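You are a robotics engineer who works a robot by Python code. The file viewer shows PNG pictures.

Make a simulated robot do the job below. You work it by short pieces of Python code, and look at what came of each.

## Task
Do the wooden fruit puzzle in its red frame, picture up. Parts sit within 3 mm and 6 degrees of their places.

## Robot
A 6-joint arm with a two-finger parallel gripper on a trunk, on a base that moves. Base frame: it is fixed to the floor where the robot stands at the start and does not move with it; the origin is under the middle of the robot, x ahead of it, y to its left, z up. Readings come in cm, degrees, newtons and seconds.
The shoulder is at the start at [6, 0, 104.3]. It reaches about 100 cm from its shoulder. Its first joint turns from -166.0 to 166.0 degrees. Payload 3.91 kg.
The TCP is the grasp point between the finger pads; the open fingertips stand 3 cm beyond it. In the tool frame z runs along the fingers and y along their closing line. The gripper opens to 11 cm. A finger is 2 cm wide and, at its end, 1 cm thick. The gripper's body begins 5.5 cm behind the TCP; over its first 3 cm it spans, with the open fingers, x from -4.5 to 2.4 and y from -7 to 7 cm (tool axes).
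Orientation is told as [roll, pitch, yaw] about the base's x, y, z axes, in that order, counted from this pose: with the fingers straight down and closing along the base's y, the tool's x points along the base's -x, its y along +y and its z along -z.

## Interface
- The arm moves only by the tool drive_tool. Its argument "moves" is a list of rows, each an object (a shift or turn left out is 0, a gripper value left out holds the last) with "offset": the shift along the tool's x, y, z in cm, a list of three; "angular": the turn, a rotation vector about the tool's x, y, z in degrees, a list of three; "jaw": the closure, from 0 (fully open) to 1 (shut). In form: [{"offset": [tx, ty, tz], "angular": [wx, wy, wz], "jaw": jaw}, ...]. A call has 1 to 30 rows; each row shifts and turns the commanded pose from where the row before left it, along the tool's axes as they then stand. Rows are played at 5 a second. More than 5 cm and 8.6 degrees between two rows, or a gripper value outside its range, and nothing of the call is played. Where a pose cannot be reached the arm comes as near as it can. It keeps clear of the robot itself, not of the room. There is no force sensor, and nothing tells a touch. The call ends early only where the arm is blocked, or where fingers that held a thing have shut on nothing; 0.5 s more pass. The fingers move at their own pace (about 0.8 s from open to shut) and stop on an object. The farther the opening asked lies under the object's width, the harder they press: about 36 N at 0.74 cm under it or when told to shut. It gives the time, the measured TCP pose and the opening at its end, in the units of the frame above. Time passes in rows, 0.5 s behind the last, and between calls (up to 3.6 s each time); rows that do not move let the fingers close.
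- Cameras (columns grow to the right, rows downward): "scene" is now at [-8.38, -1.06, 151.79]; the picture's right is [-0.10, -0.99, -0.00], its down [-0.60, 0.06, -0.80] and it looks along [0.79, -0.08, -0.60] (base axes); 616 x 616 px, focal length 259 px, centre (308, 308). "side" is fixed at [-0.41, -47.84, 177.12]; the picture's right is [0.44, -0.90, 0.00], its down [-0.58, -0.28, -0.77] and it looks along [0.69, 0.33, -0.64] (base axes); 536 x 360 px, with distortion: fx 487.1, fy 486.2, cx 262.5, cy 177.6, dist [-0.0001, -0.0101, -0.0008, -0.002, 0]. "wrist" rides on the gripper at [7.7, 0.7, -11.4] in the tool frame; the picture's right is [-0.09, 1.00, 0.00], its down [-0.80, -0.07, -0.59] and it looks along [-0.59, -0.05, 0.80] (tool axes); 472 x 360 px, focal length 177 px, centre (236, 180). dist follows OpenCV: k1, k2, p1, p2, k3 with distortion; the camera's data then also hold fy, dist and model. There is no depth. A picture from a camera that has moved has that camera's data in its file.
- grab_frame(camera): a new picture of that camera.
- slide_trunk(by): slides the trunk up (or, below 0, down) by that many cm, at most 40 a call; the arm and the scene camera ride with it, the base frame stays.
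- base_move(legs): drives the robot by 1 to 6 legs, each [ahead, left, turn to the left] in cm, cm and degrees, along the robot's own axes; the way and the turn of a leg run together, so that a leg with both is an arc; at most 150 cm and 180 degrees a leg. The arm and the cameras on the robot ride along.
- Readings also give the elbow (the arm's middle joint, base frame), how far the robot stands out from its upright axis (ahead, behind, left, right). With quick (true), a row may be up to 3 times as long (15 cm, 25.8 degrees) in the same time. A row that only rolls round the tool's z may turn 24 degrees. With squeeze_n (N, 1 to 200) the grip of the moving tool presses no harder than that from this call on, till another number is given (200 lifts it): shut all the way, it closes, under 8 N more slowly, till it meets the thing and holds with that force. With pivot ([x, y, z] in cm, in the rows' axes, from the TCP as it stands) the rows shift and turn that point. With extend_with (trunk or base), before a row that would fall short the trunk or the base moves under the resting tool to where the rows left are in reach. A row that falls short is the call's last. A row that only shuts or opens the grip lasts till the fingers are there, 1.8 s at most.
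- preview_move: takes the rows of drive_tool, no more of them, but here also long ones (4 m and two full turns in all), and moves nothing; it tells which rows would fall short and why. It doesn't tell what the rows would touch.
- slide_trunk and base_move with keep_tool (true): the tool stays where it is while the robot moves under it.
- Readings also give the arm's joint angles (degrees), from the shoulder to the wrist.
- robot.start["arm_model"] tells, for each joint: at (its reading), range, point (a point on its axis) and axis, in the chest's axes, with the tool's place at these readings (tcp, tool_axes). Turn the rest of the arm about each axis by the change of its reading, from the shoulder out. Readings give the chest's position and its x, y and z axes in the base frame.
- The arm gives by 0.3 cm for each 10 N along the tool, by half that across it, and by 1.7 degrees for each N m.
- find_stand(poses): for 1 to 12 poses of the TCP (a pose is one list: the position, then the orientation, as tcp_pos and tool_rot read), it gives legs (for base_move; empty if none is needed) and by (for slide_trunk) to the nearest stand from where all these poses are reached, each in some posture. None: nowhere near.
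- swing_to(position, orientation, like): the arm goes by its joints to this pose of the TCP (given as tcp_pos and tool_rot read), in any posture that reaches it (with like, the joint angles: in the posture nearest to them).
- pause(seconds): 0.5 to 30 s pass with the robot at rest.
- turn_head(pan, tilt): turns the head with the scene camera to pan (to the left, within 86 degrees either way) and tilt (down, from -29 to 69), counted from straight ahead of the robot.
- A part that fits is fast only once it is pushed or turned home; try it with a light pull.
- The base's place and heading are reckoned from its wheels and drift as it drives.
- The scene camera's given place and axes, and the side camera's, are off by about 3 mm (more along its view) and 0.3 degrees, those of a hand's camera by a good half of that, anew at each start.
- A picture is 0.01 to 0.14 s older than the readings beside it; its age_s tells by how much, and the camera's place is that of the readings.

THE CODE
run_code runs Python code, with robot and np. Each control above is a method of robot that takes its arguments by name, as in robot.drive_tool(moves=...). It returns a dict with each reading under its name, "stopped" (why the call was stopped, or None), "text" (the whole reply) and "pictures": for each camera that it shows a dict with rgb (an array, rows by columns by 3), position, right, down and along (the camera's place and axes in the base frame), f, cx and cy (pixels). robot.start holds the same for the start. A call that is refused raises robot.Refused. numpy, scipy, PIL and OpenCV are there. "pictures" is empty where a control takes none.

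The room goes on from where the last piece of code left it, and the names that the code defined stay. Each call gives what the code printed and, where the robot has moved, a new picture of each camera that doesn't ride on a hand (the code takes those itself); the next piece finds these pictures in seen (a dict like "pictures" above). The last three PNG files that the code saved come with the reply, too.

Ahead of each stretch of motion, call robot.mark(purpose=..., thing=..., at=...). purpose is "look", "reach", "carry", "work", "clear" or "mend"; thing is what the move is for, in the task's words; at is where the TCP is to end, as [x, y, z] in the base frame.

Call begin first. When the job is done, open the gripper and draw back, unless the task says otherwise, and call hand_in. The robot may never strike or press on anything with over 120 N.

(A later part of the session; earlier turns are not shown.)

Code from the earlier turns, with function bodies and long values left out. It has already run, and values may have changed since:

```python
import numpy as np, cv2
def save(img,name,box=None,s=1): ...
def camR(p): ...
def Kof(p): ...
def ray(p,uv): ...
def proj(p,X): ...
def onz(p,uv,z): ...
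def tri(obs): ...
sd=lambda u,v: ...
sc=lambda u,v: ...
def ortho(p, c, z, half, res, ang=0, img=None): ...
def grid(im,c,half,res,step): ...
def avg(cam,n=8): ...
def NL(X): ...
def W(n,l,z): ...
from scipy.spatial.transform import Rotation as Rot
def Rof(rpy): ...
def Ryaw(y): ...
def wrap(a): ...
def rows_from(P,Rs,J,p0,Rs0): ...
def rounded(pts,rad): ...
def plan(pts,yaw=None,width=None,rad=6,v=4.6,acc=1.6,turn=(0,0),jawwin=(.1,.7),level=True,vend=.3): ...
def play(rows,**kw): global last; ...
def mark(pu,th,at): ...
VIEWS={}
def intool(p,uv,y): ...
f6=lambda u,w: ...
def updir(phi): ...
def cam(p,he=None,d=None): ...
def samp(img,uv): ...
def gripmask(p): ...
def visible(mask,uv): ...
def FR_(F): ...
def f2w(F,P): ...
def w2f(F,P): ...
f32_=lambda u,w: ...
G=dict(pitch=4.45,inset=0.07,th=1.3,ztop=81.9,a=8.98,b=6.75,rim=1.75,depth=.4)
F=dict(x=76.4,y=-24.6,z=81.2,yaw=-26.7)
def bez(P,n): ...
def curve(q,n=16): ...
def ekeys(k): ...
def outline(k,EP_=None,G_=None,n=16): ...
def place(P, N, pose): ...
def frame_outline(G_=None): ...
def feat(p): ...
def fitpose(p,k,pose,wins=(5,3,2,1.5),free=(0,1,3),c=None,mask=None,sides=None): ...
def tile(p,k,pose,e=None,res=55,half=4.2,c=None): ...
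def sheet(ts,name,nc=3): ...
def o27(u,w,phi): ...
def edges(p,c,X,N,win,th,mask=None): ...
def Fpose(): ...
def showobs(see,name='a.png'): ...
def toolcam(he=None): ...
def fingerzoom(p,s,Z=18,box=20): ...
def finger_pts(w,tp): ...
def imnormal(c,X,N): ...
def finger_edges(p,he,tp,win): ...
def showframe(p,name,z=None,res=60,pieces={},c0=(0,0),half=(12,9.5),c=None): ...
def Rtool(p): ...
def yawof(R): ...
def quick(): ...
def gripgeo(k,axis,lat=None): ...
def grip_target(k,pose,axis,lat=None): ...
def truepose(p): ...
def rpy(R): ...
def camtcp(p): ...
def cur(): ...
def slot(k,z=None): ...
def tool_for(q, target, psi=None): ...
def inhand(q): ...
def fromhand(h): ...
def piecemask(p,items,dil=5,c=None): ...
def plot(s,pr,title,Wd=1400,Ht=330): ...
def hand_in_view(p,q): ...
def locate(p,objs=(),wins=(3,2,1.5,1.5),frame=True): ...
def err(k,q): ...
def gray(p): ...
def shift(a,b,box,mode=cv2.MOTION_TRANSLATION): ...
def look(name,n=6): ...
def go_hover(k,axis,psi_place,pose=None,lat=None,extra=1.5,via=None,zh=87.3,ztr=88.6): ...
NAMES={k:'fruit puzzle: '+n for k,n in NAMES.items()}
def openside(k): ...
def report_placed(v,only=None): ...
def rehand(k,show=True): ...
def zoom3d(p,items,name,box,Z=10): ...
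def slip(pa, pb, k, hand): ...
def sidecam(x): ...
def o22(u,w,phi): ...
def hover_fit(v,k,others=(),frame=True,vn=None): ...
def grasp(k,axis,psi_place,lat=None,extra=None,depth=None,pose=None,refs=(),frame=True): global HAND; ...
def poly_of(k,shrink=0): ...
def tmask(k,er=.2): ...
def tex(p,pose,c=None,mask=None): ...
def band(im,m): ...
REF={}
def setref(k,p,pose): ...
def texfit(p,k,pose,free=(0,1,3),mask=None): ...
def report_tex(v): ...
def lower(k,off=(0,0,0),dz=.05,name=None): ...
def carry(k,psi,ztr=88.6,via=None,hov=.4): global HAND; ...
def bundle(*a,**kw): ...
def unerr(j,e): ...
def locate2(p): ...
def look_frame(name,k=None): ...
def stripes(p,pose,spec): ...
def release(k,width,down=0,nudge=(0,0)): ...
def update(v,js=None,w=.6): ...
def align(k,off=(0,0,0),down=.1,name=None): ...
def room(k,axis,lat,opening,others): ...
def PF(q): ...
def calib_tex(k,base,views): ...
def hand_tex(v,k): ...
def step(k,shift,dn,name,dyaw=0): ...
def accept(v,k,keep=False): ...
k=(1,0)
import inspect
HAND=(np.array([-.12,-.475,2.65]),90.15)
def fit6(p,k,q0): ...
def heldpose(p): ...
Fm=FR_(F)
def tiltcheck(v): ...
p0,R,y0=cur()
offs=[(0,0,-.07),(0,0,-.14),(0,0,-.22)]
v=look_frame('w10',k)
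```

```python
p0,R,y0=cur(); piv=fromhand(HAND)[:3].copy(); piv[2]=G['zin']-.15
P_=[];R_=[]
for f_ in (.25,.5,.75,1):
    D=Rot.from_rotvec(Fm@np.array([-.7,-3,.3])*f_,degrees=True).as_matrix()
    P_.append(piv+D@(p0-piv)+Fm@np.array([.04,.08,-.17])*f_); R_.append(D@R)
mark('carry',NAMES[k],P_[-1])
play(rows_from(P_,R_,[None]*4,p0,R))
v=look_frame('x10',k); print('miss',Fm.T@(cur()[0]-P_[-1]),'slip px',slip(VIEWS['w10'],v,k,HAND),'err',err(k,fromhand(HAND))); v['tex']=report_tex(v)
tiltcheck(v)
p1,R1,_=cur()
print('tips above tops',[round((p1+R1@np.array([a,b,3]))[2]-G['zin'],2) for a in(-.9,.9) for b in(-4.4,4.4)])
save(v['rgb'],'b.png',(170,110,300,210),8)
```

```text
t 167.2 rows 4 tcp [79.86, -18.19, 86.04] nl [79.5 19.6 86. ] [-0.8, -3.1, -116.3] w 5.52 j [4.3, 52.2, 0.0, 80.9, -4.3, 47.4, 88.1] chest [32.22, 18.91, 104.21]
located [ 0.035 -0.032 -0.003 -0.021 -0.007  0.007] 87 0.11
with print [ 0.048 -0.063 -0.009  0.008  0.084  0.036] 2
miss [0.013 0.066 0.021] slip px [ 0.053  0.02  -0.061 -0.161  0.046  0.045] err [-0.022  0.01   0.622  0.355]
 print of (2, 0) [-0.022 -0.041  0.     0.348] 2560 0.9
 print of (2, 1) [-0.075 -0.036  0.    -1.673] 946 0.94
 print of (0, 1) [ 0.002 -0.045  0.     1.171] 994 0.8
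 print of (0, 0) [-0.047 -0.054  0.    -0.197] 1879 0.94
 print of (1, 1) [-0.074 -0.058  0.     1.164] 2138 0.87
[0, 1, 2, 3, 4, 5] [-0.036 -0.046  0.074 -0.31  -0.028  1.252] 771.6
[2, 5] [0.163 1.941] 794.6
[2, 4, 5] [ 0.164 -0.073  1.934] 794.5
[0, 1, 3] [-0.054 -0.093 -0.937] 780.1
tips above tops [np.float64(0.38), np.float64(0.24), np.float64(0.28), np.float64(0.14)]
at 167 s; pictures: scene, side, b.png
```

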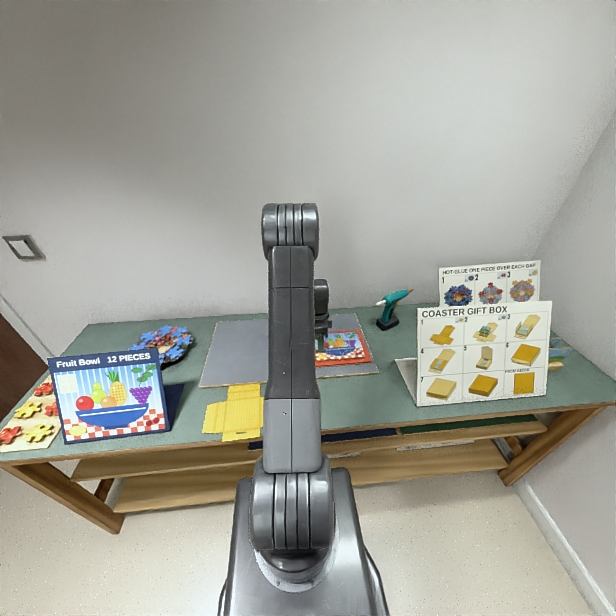

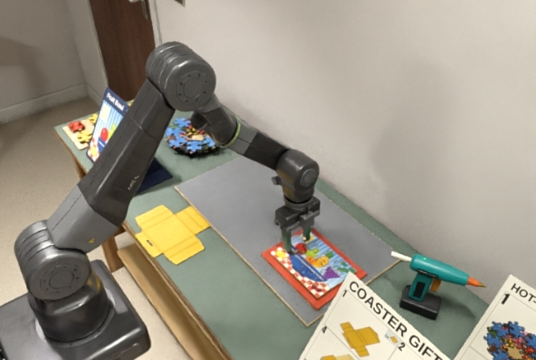

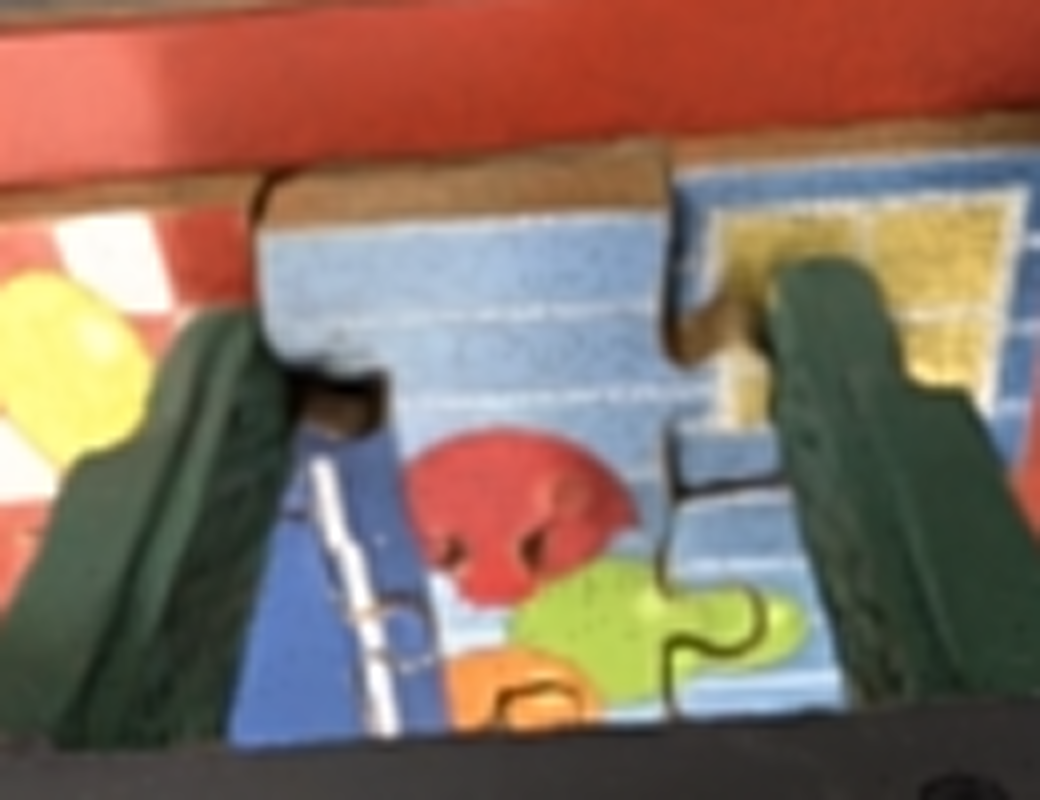

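```python
v=release(k,7); accept(v,k,True)
```

```text
t 168.0 rows 1 tcp [79.77, -18.2, 85.99] nl [79.4 19.6 86. ] [-0.8, -3.1, -116.3] w 7.05 j [4.3, 52.3, 0.0, 80.9, -4.3, 47.4, 88.0] chest [32.22, 18.9, 104.21]
located [-0.065 -0.053 -0.055 -0.01   0.002 -0.021] 80 0.54
with print [-0.036 -0.006 -0.075  0.055 -0.006  0.011] 3
settle px [-0.238 -4.282 -0.931 -0.107 -0.151 -0.645] hand moved [ 0.041 -0.031 -0.089] hand err [ 0.015 -0.018  0.533  0.365]
 print of (2, 0) [-0.022 -0.02   0.     1.96 ] 2721 0.66
 print of (2, 1) [ 0.108 -0.046  0.     1.647] 2103 0.87
 print of (0, 1) [ 0.009 -0.076  0.     1.111] 1860 0.87
 print of (0, 0) [-0.016 -0.048  0.     0.108] 2811 0.94
 print of (1, 1) [-0.032 -0.027  0.    -0.317] 3699 0.88
 print of (1, 0) [-0.025 -0.056  0.    -0.282] 5731 0.92
laid (1, 0) [-0.025 -0.056  0.    -0.285] 0.92 free z [-0.025 -0.056  0.    -0.285]
at 168 s; pictures: scene, side, a.png, b.png
```

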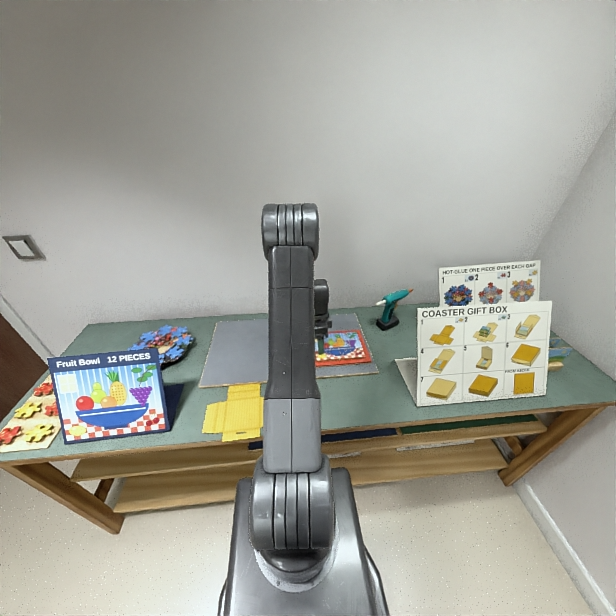

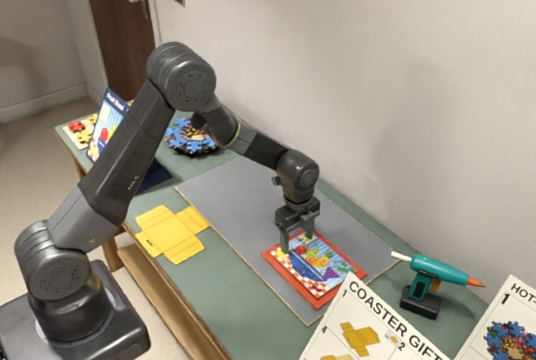

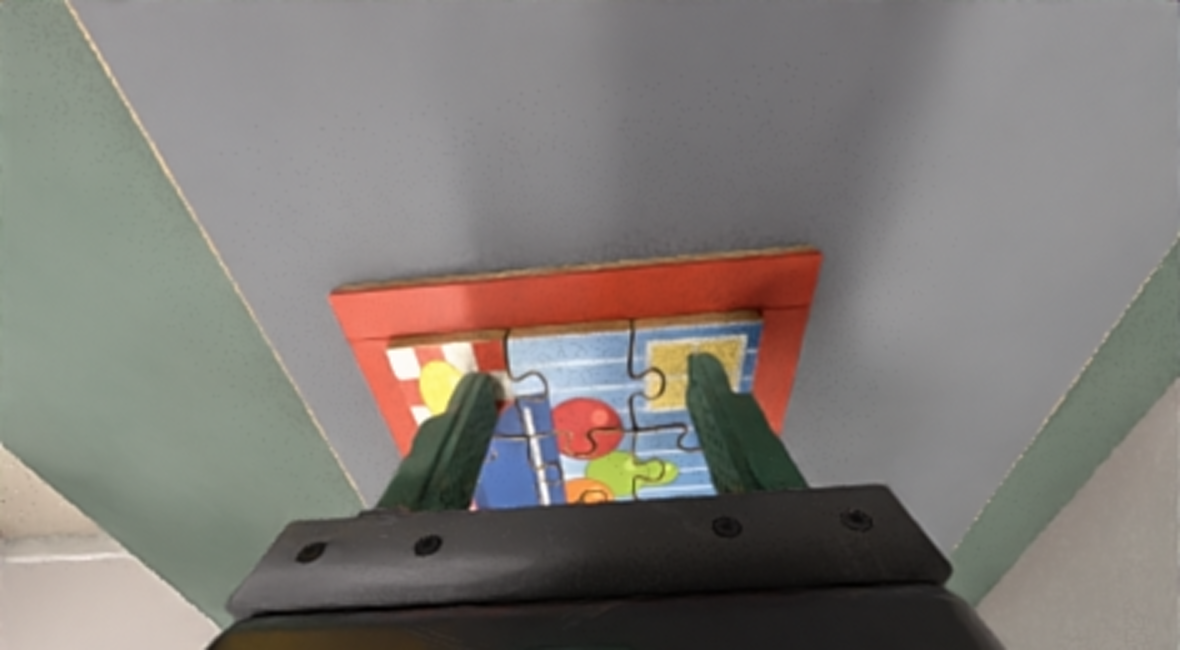

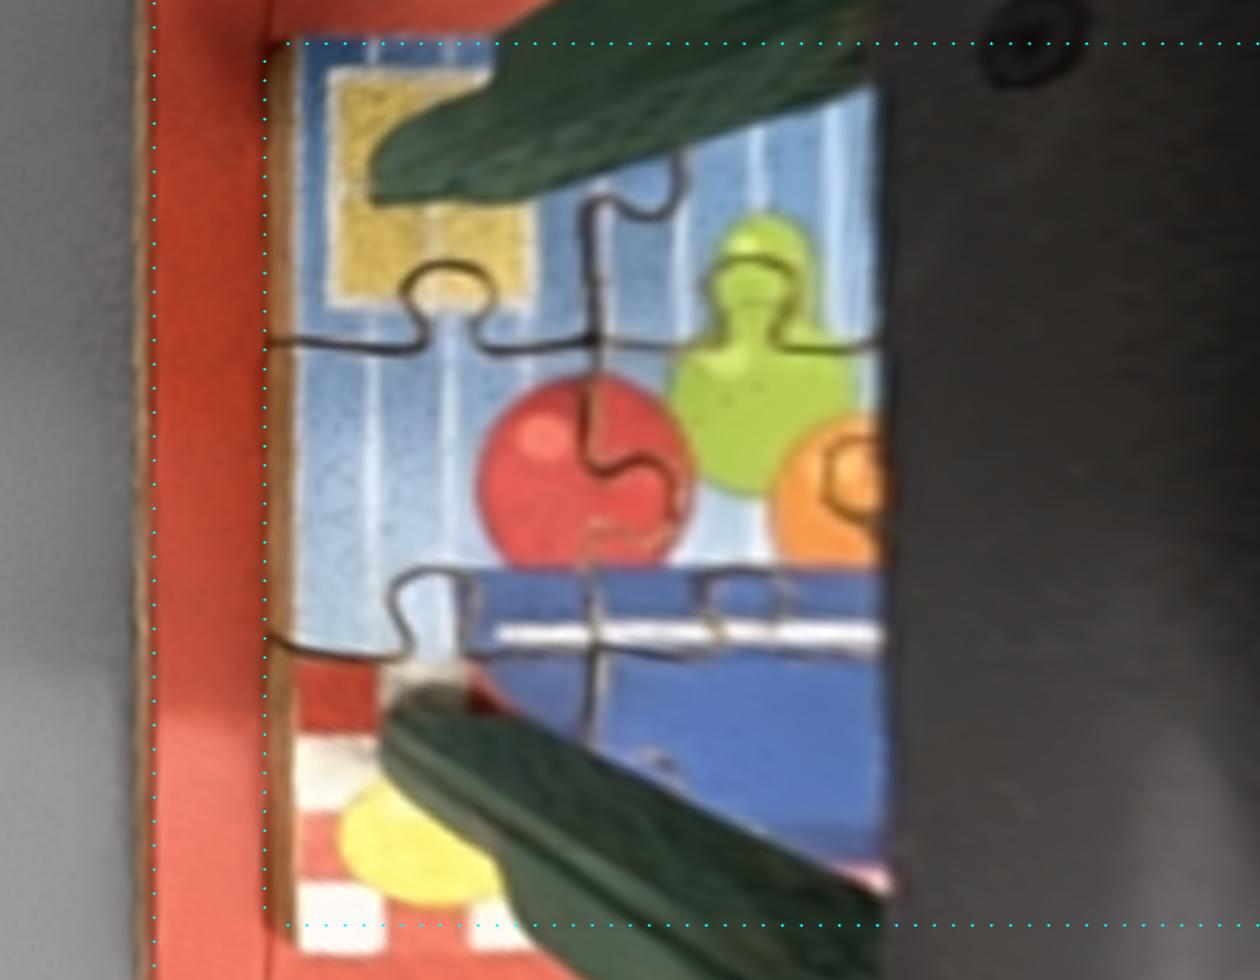

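```python
T=W(77,19.5,103); mark('clear',NAMES[k],T)
play(plan([np.r_[cur()[0][:2],92],T],width=11,level=False,jawwin=(.3,.7)))
v=look_frame('end'); tx=report_tex(v)
for j,q in tx.items(): print(j,'free z',err(j,texfit(v,j,q,free=(0,1,2,3))[0]))
save(v['rgb'],'a.png',(100,60,380,260),4)
showframe(v,'b.png',z=G['zin'],res=55,c0=(0,0),half=(11.5,9.3))
fr=[robot.grab_frame(camera='side')['pictures']['side']['rgb'].astype(float) for _ in range(6)]
save(np.mean(fr,0).astype(np.uint8),'c.png',(245,215,380,325),8)
```

```text
t 169.9 rows 7 tcp [77.58, -17.03, 102.92] nl [ 77.   19.6 102.9] [-0.8, -3.1, -116.3] w 11.0 j [4.6, 35.0, 0.0, 78.9, -3.5, 66.6, 86.2] chest [32.19, 18.92, 104.21]
located [ 0.144  0.085 -0.018  0.099 -0.119 -0.001] 206 0.14
with print [ 0.135  0.055 -0.03   0.113 -0.119 -0.006] 6
 print of (2, 0) [-0.064 -0.035  0.     1.263] 6268 0.86
 print of (2, 1) [-0.013 -0.003  0.     1.064] 5855 0.81
 print of (2, 2) [-0.079  0.066  0.    -0.144] 5274 0.78
 print of (0, 2) [-0.031 -0.04   0.    -0.123] 5339 0.75
 print of (0, 1) [ 0.002 -0.092  0.     0.136] 5169 0.81
 print of (0, 0) [-0.061 -0.063  0.     0.043] 5754 0.92
 print of (0, 3) [-0.008 -0.099  0.     0.415] 5675 0.74
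 print of (2, 3) [-0.081 -0.021  0.    -0.354] 5137 0.68
 print of (1, 3) [-0.027 -0.043  0.    -0.393] 6388 0.71
 print of (1, 1) [-0.055  0.009  0.    -0.083] 4830 0.83
 print of (1, 2) [-0.017 -0.016  0.     0.437] 5182 0.69
 print of (1, 0) [-0.046 -0.036  0.    -0.612] 5731 0.9
(2, 0) free z [-0.088 -0.026  0.086  1.265]
(2, 1) free z [ 0.153 -0.048 -0.398  0.939]
(2, 2) free z [ 0.019  0.045 -0.171 -0.109]
(0, 2) free z [ 0.264  0.042 -0.53  -0.078]
(0, 1) free z [ 0.135 -0.031 -0.314  0.154]
(0, 0) free z [-0.065 -0.066  0.016  0.041]
(0, 3) free z [ 0.396  0.01  -0.572  0.465]
(2, 3) free z [ 0.413 -0.091 -0.711 -0.437]
(1, 3) free z [ 0.229 -0.032 -0.368 -0.27 ]
(1, 1) free z [ 0.215  0.016 -0.65  -0.283]
(1, 2) free z [ 0.193 -0.014 -0.378  0.3  ]
(1, 0) free z [ 0.183 -0.03  -0.815 -0.095]
at 170 s; pictures: scene, side, a.png, b.png, c.png
```

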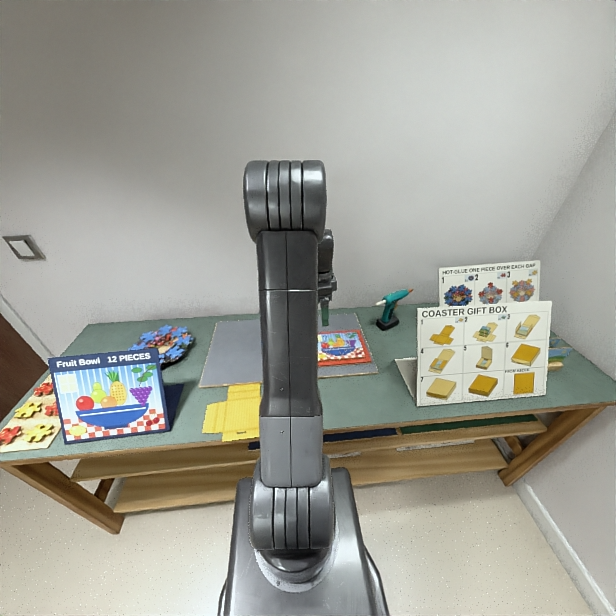

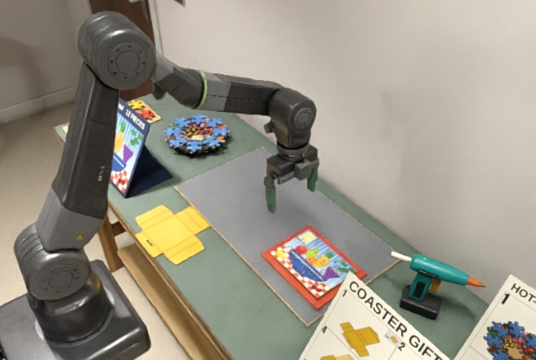

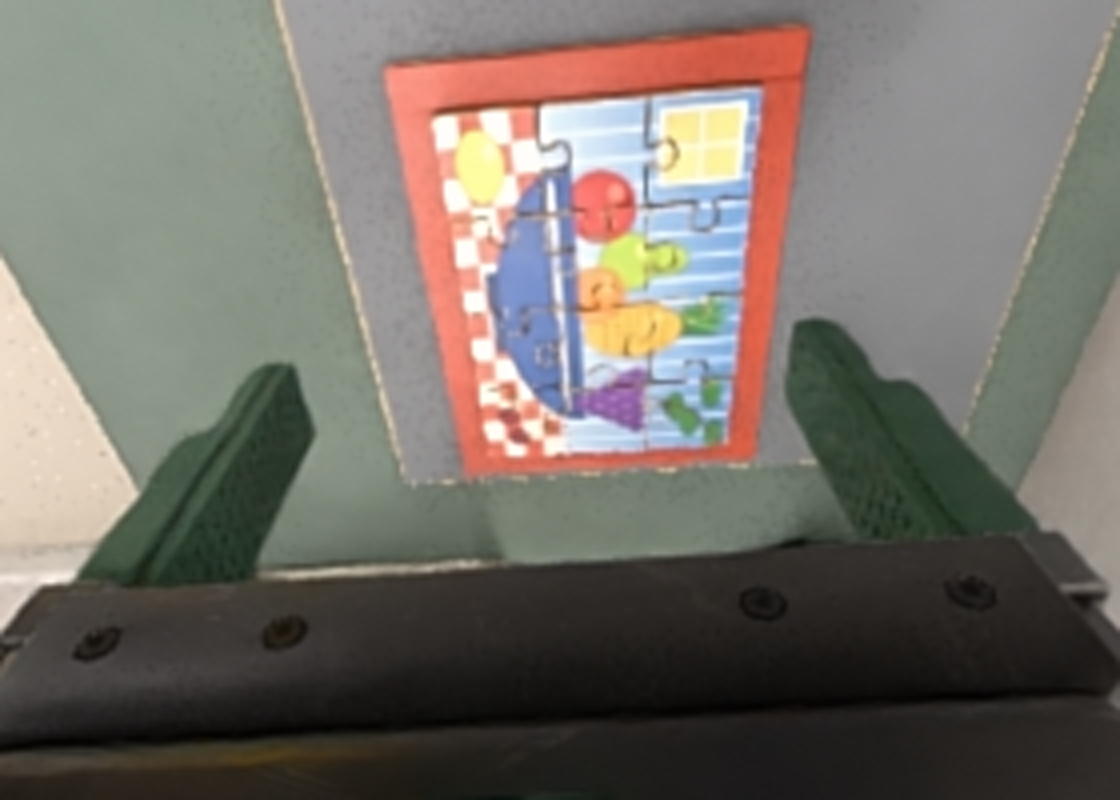

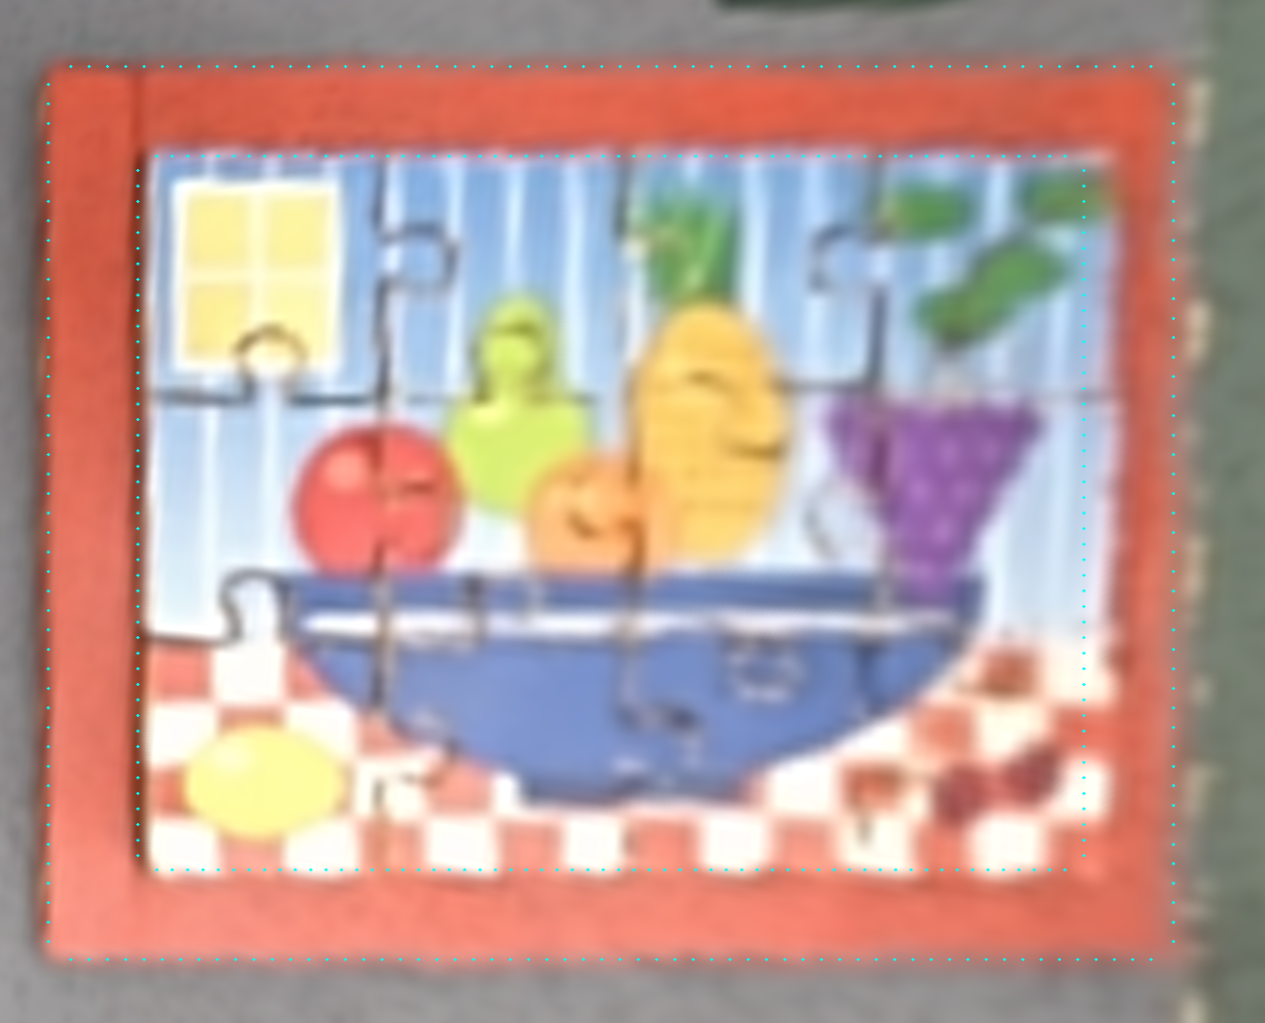

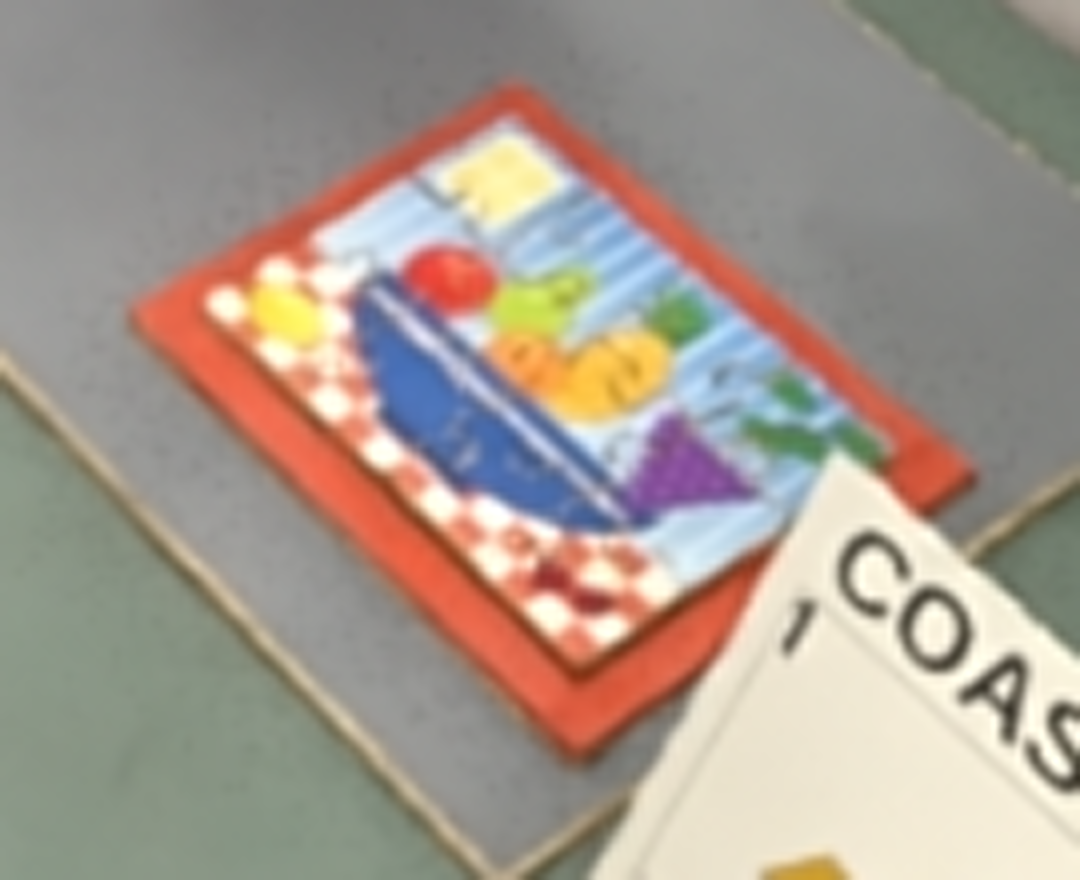

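Request:
hand_in()

```text
Handed in.
```

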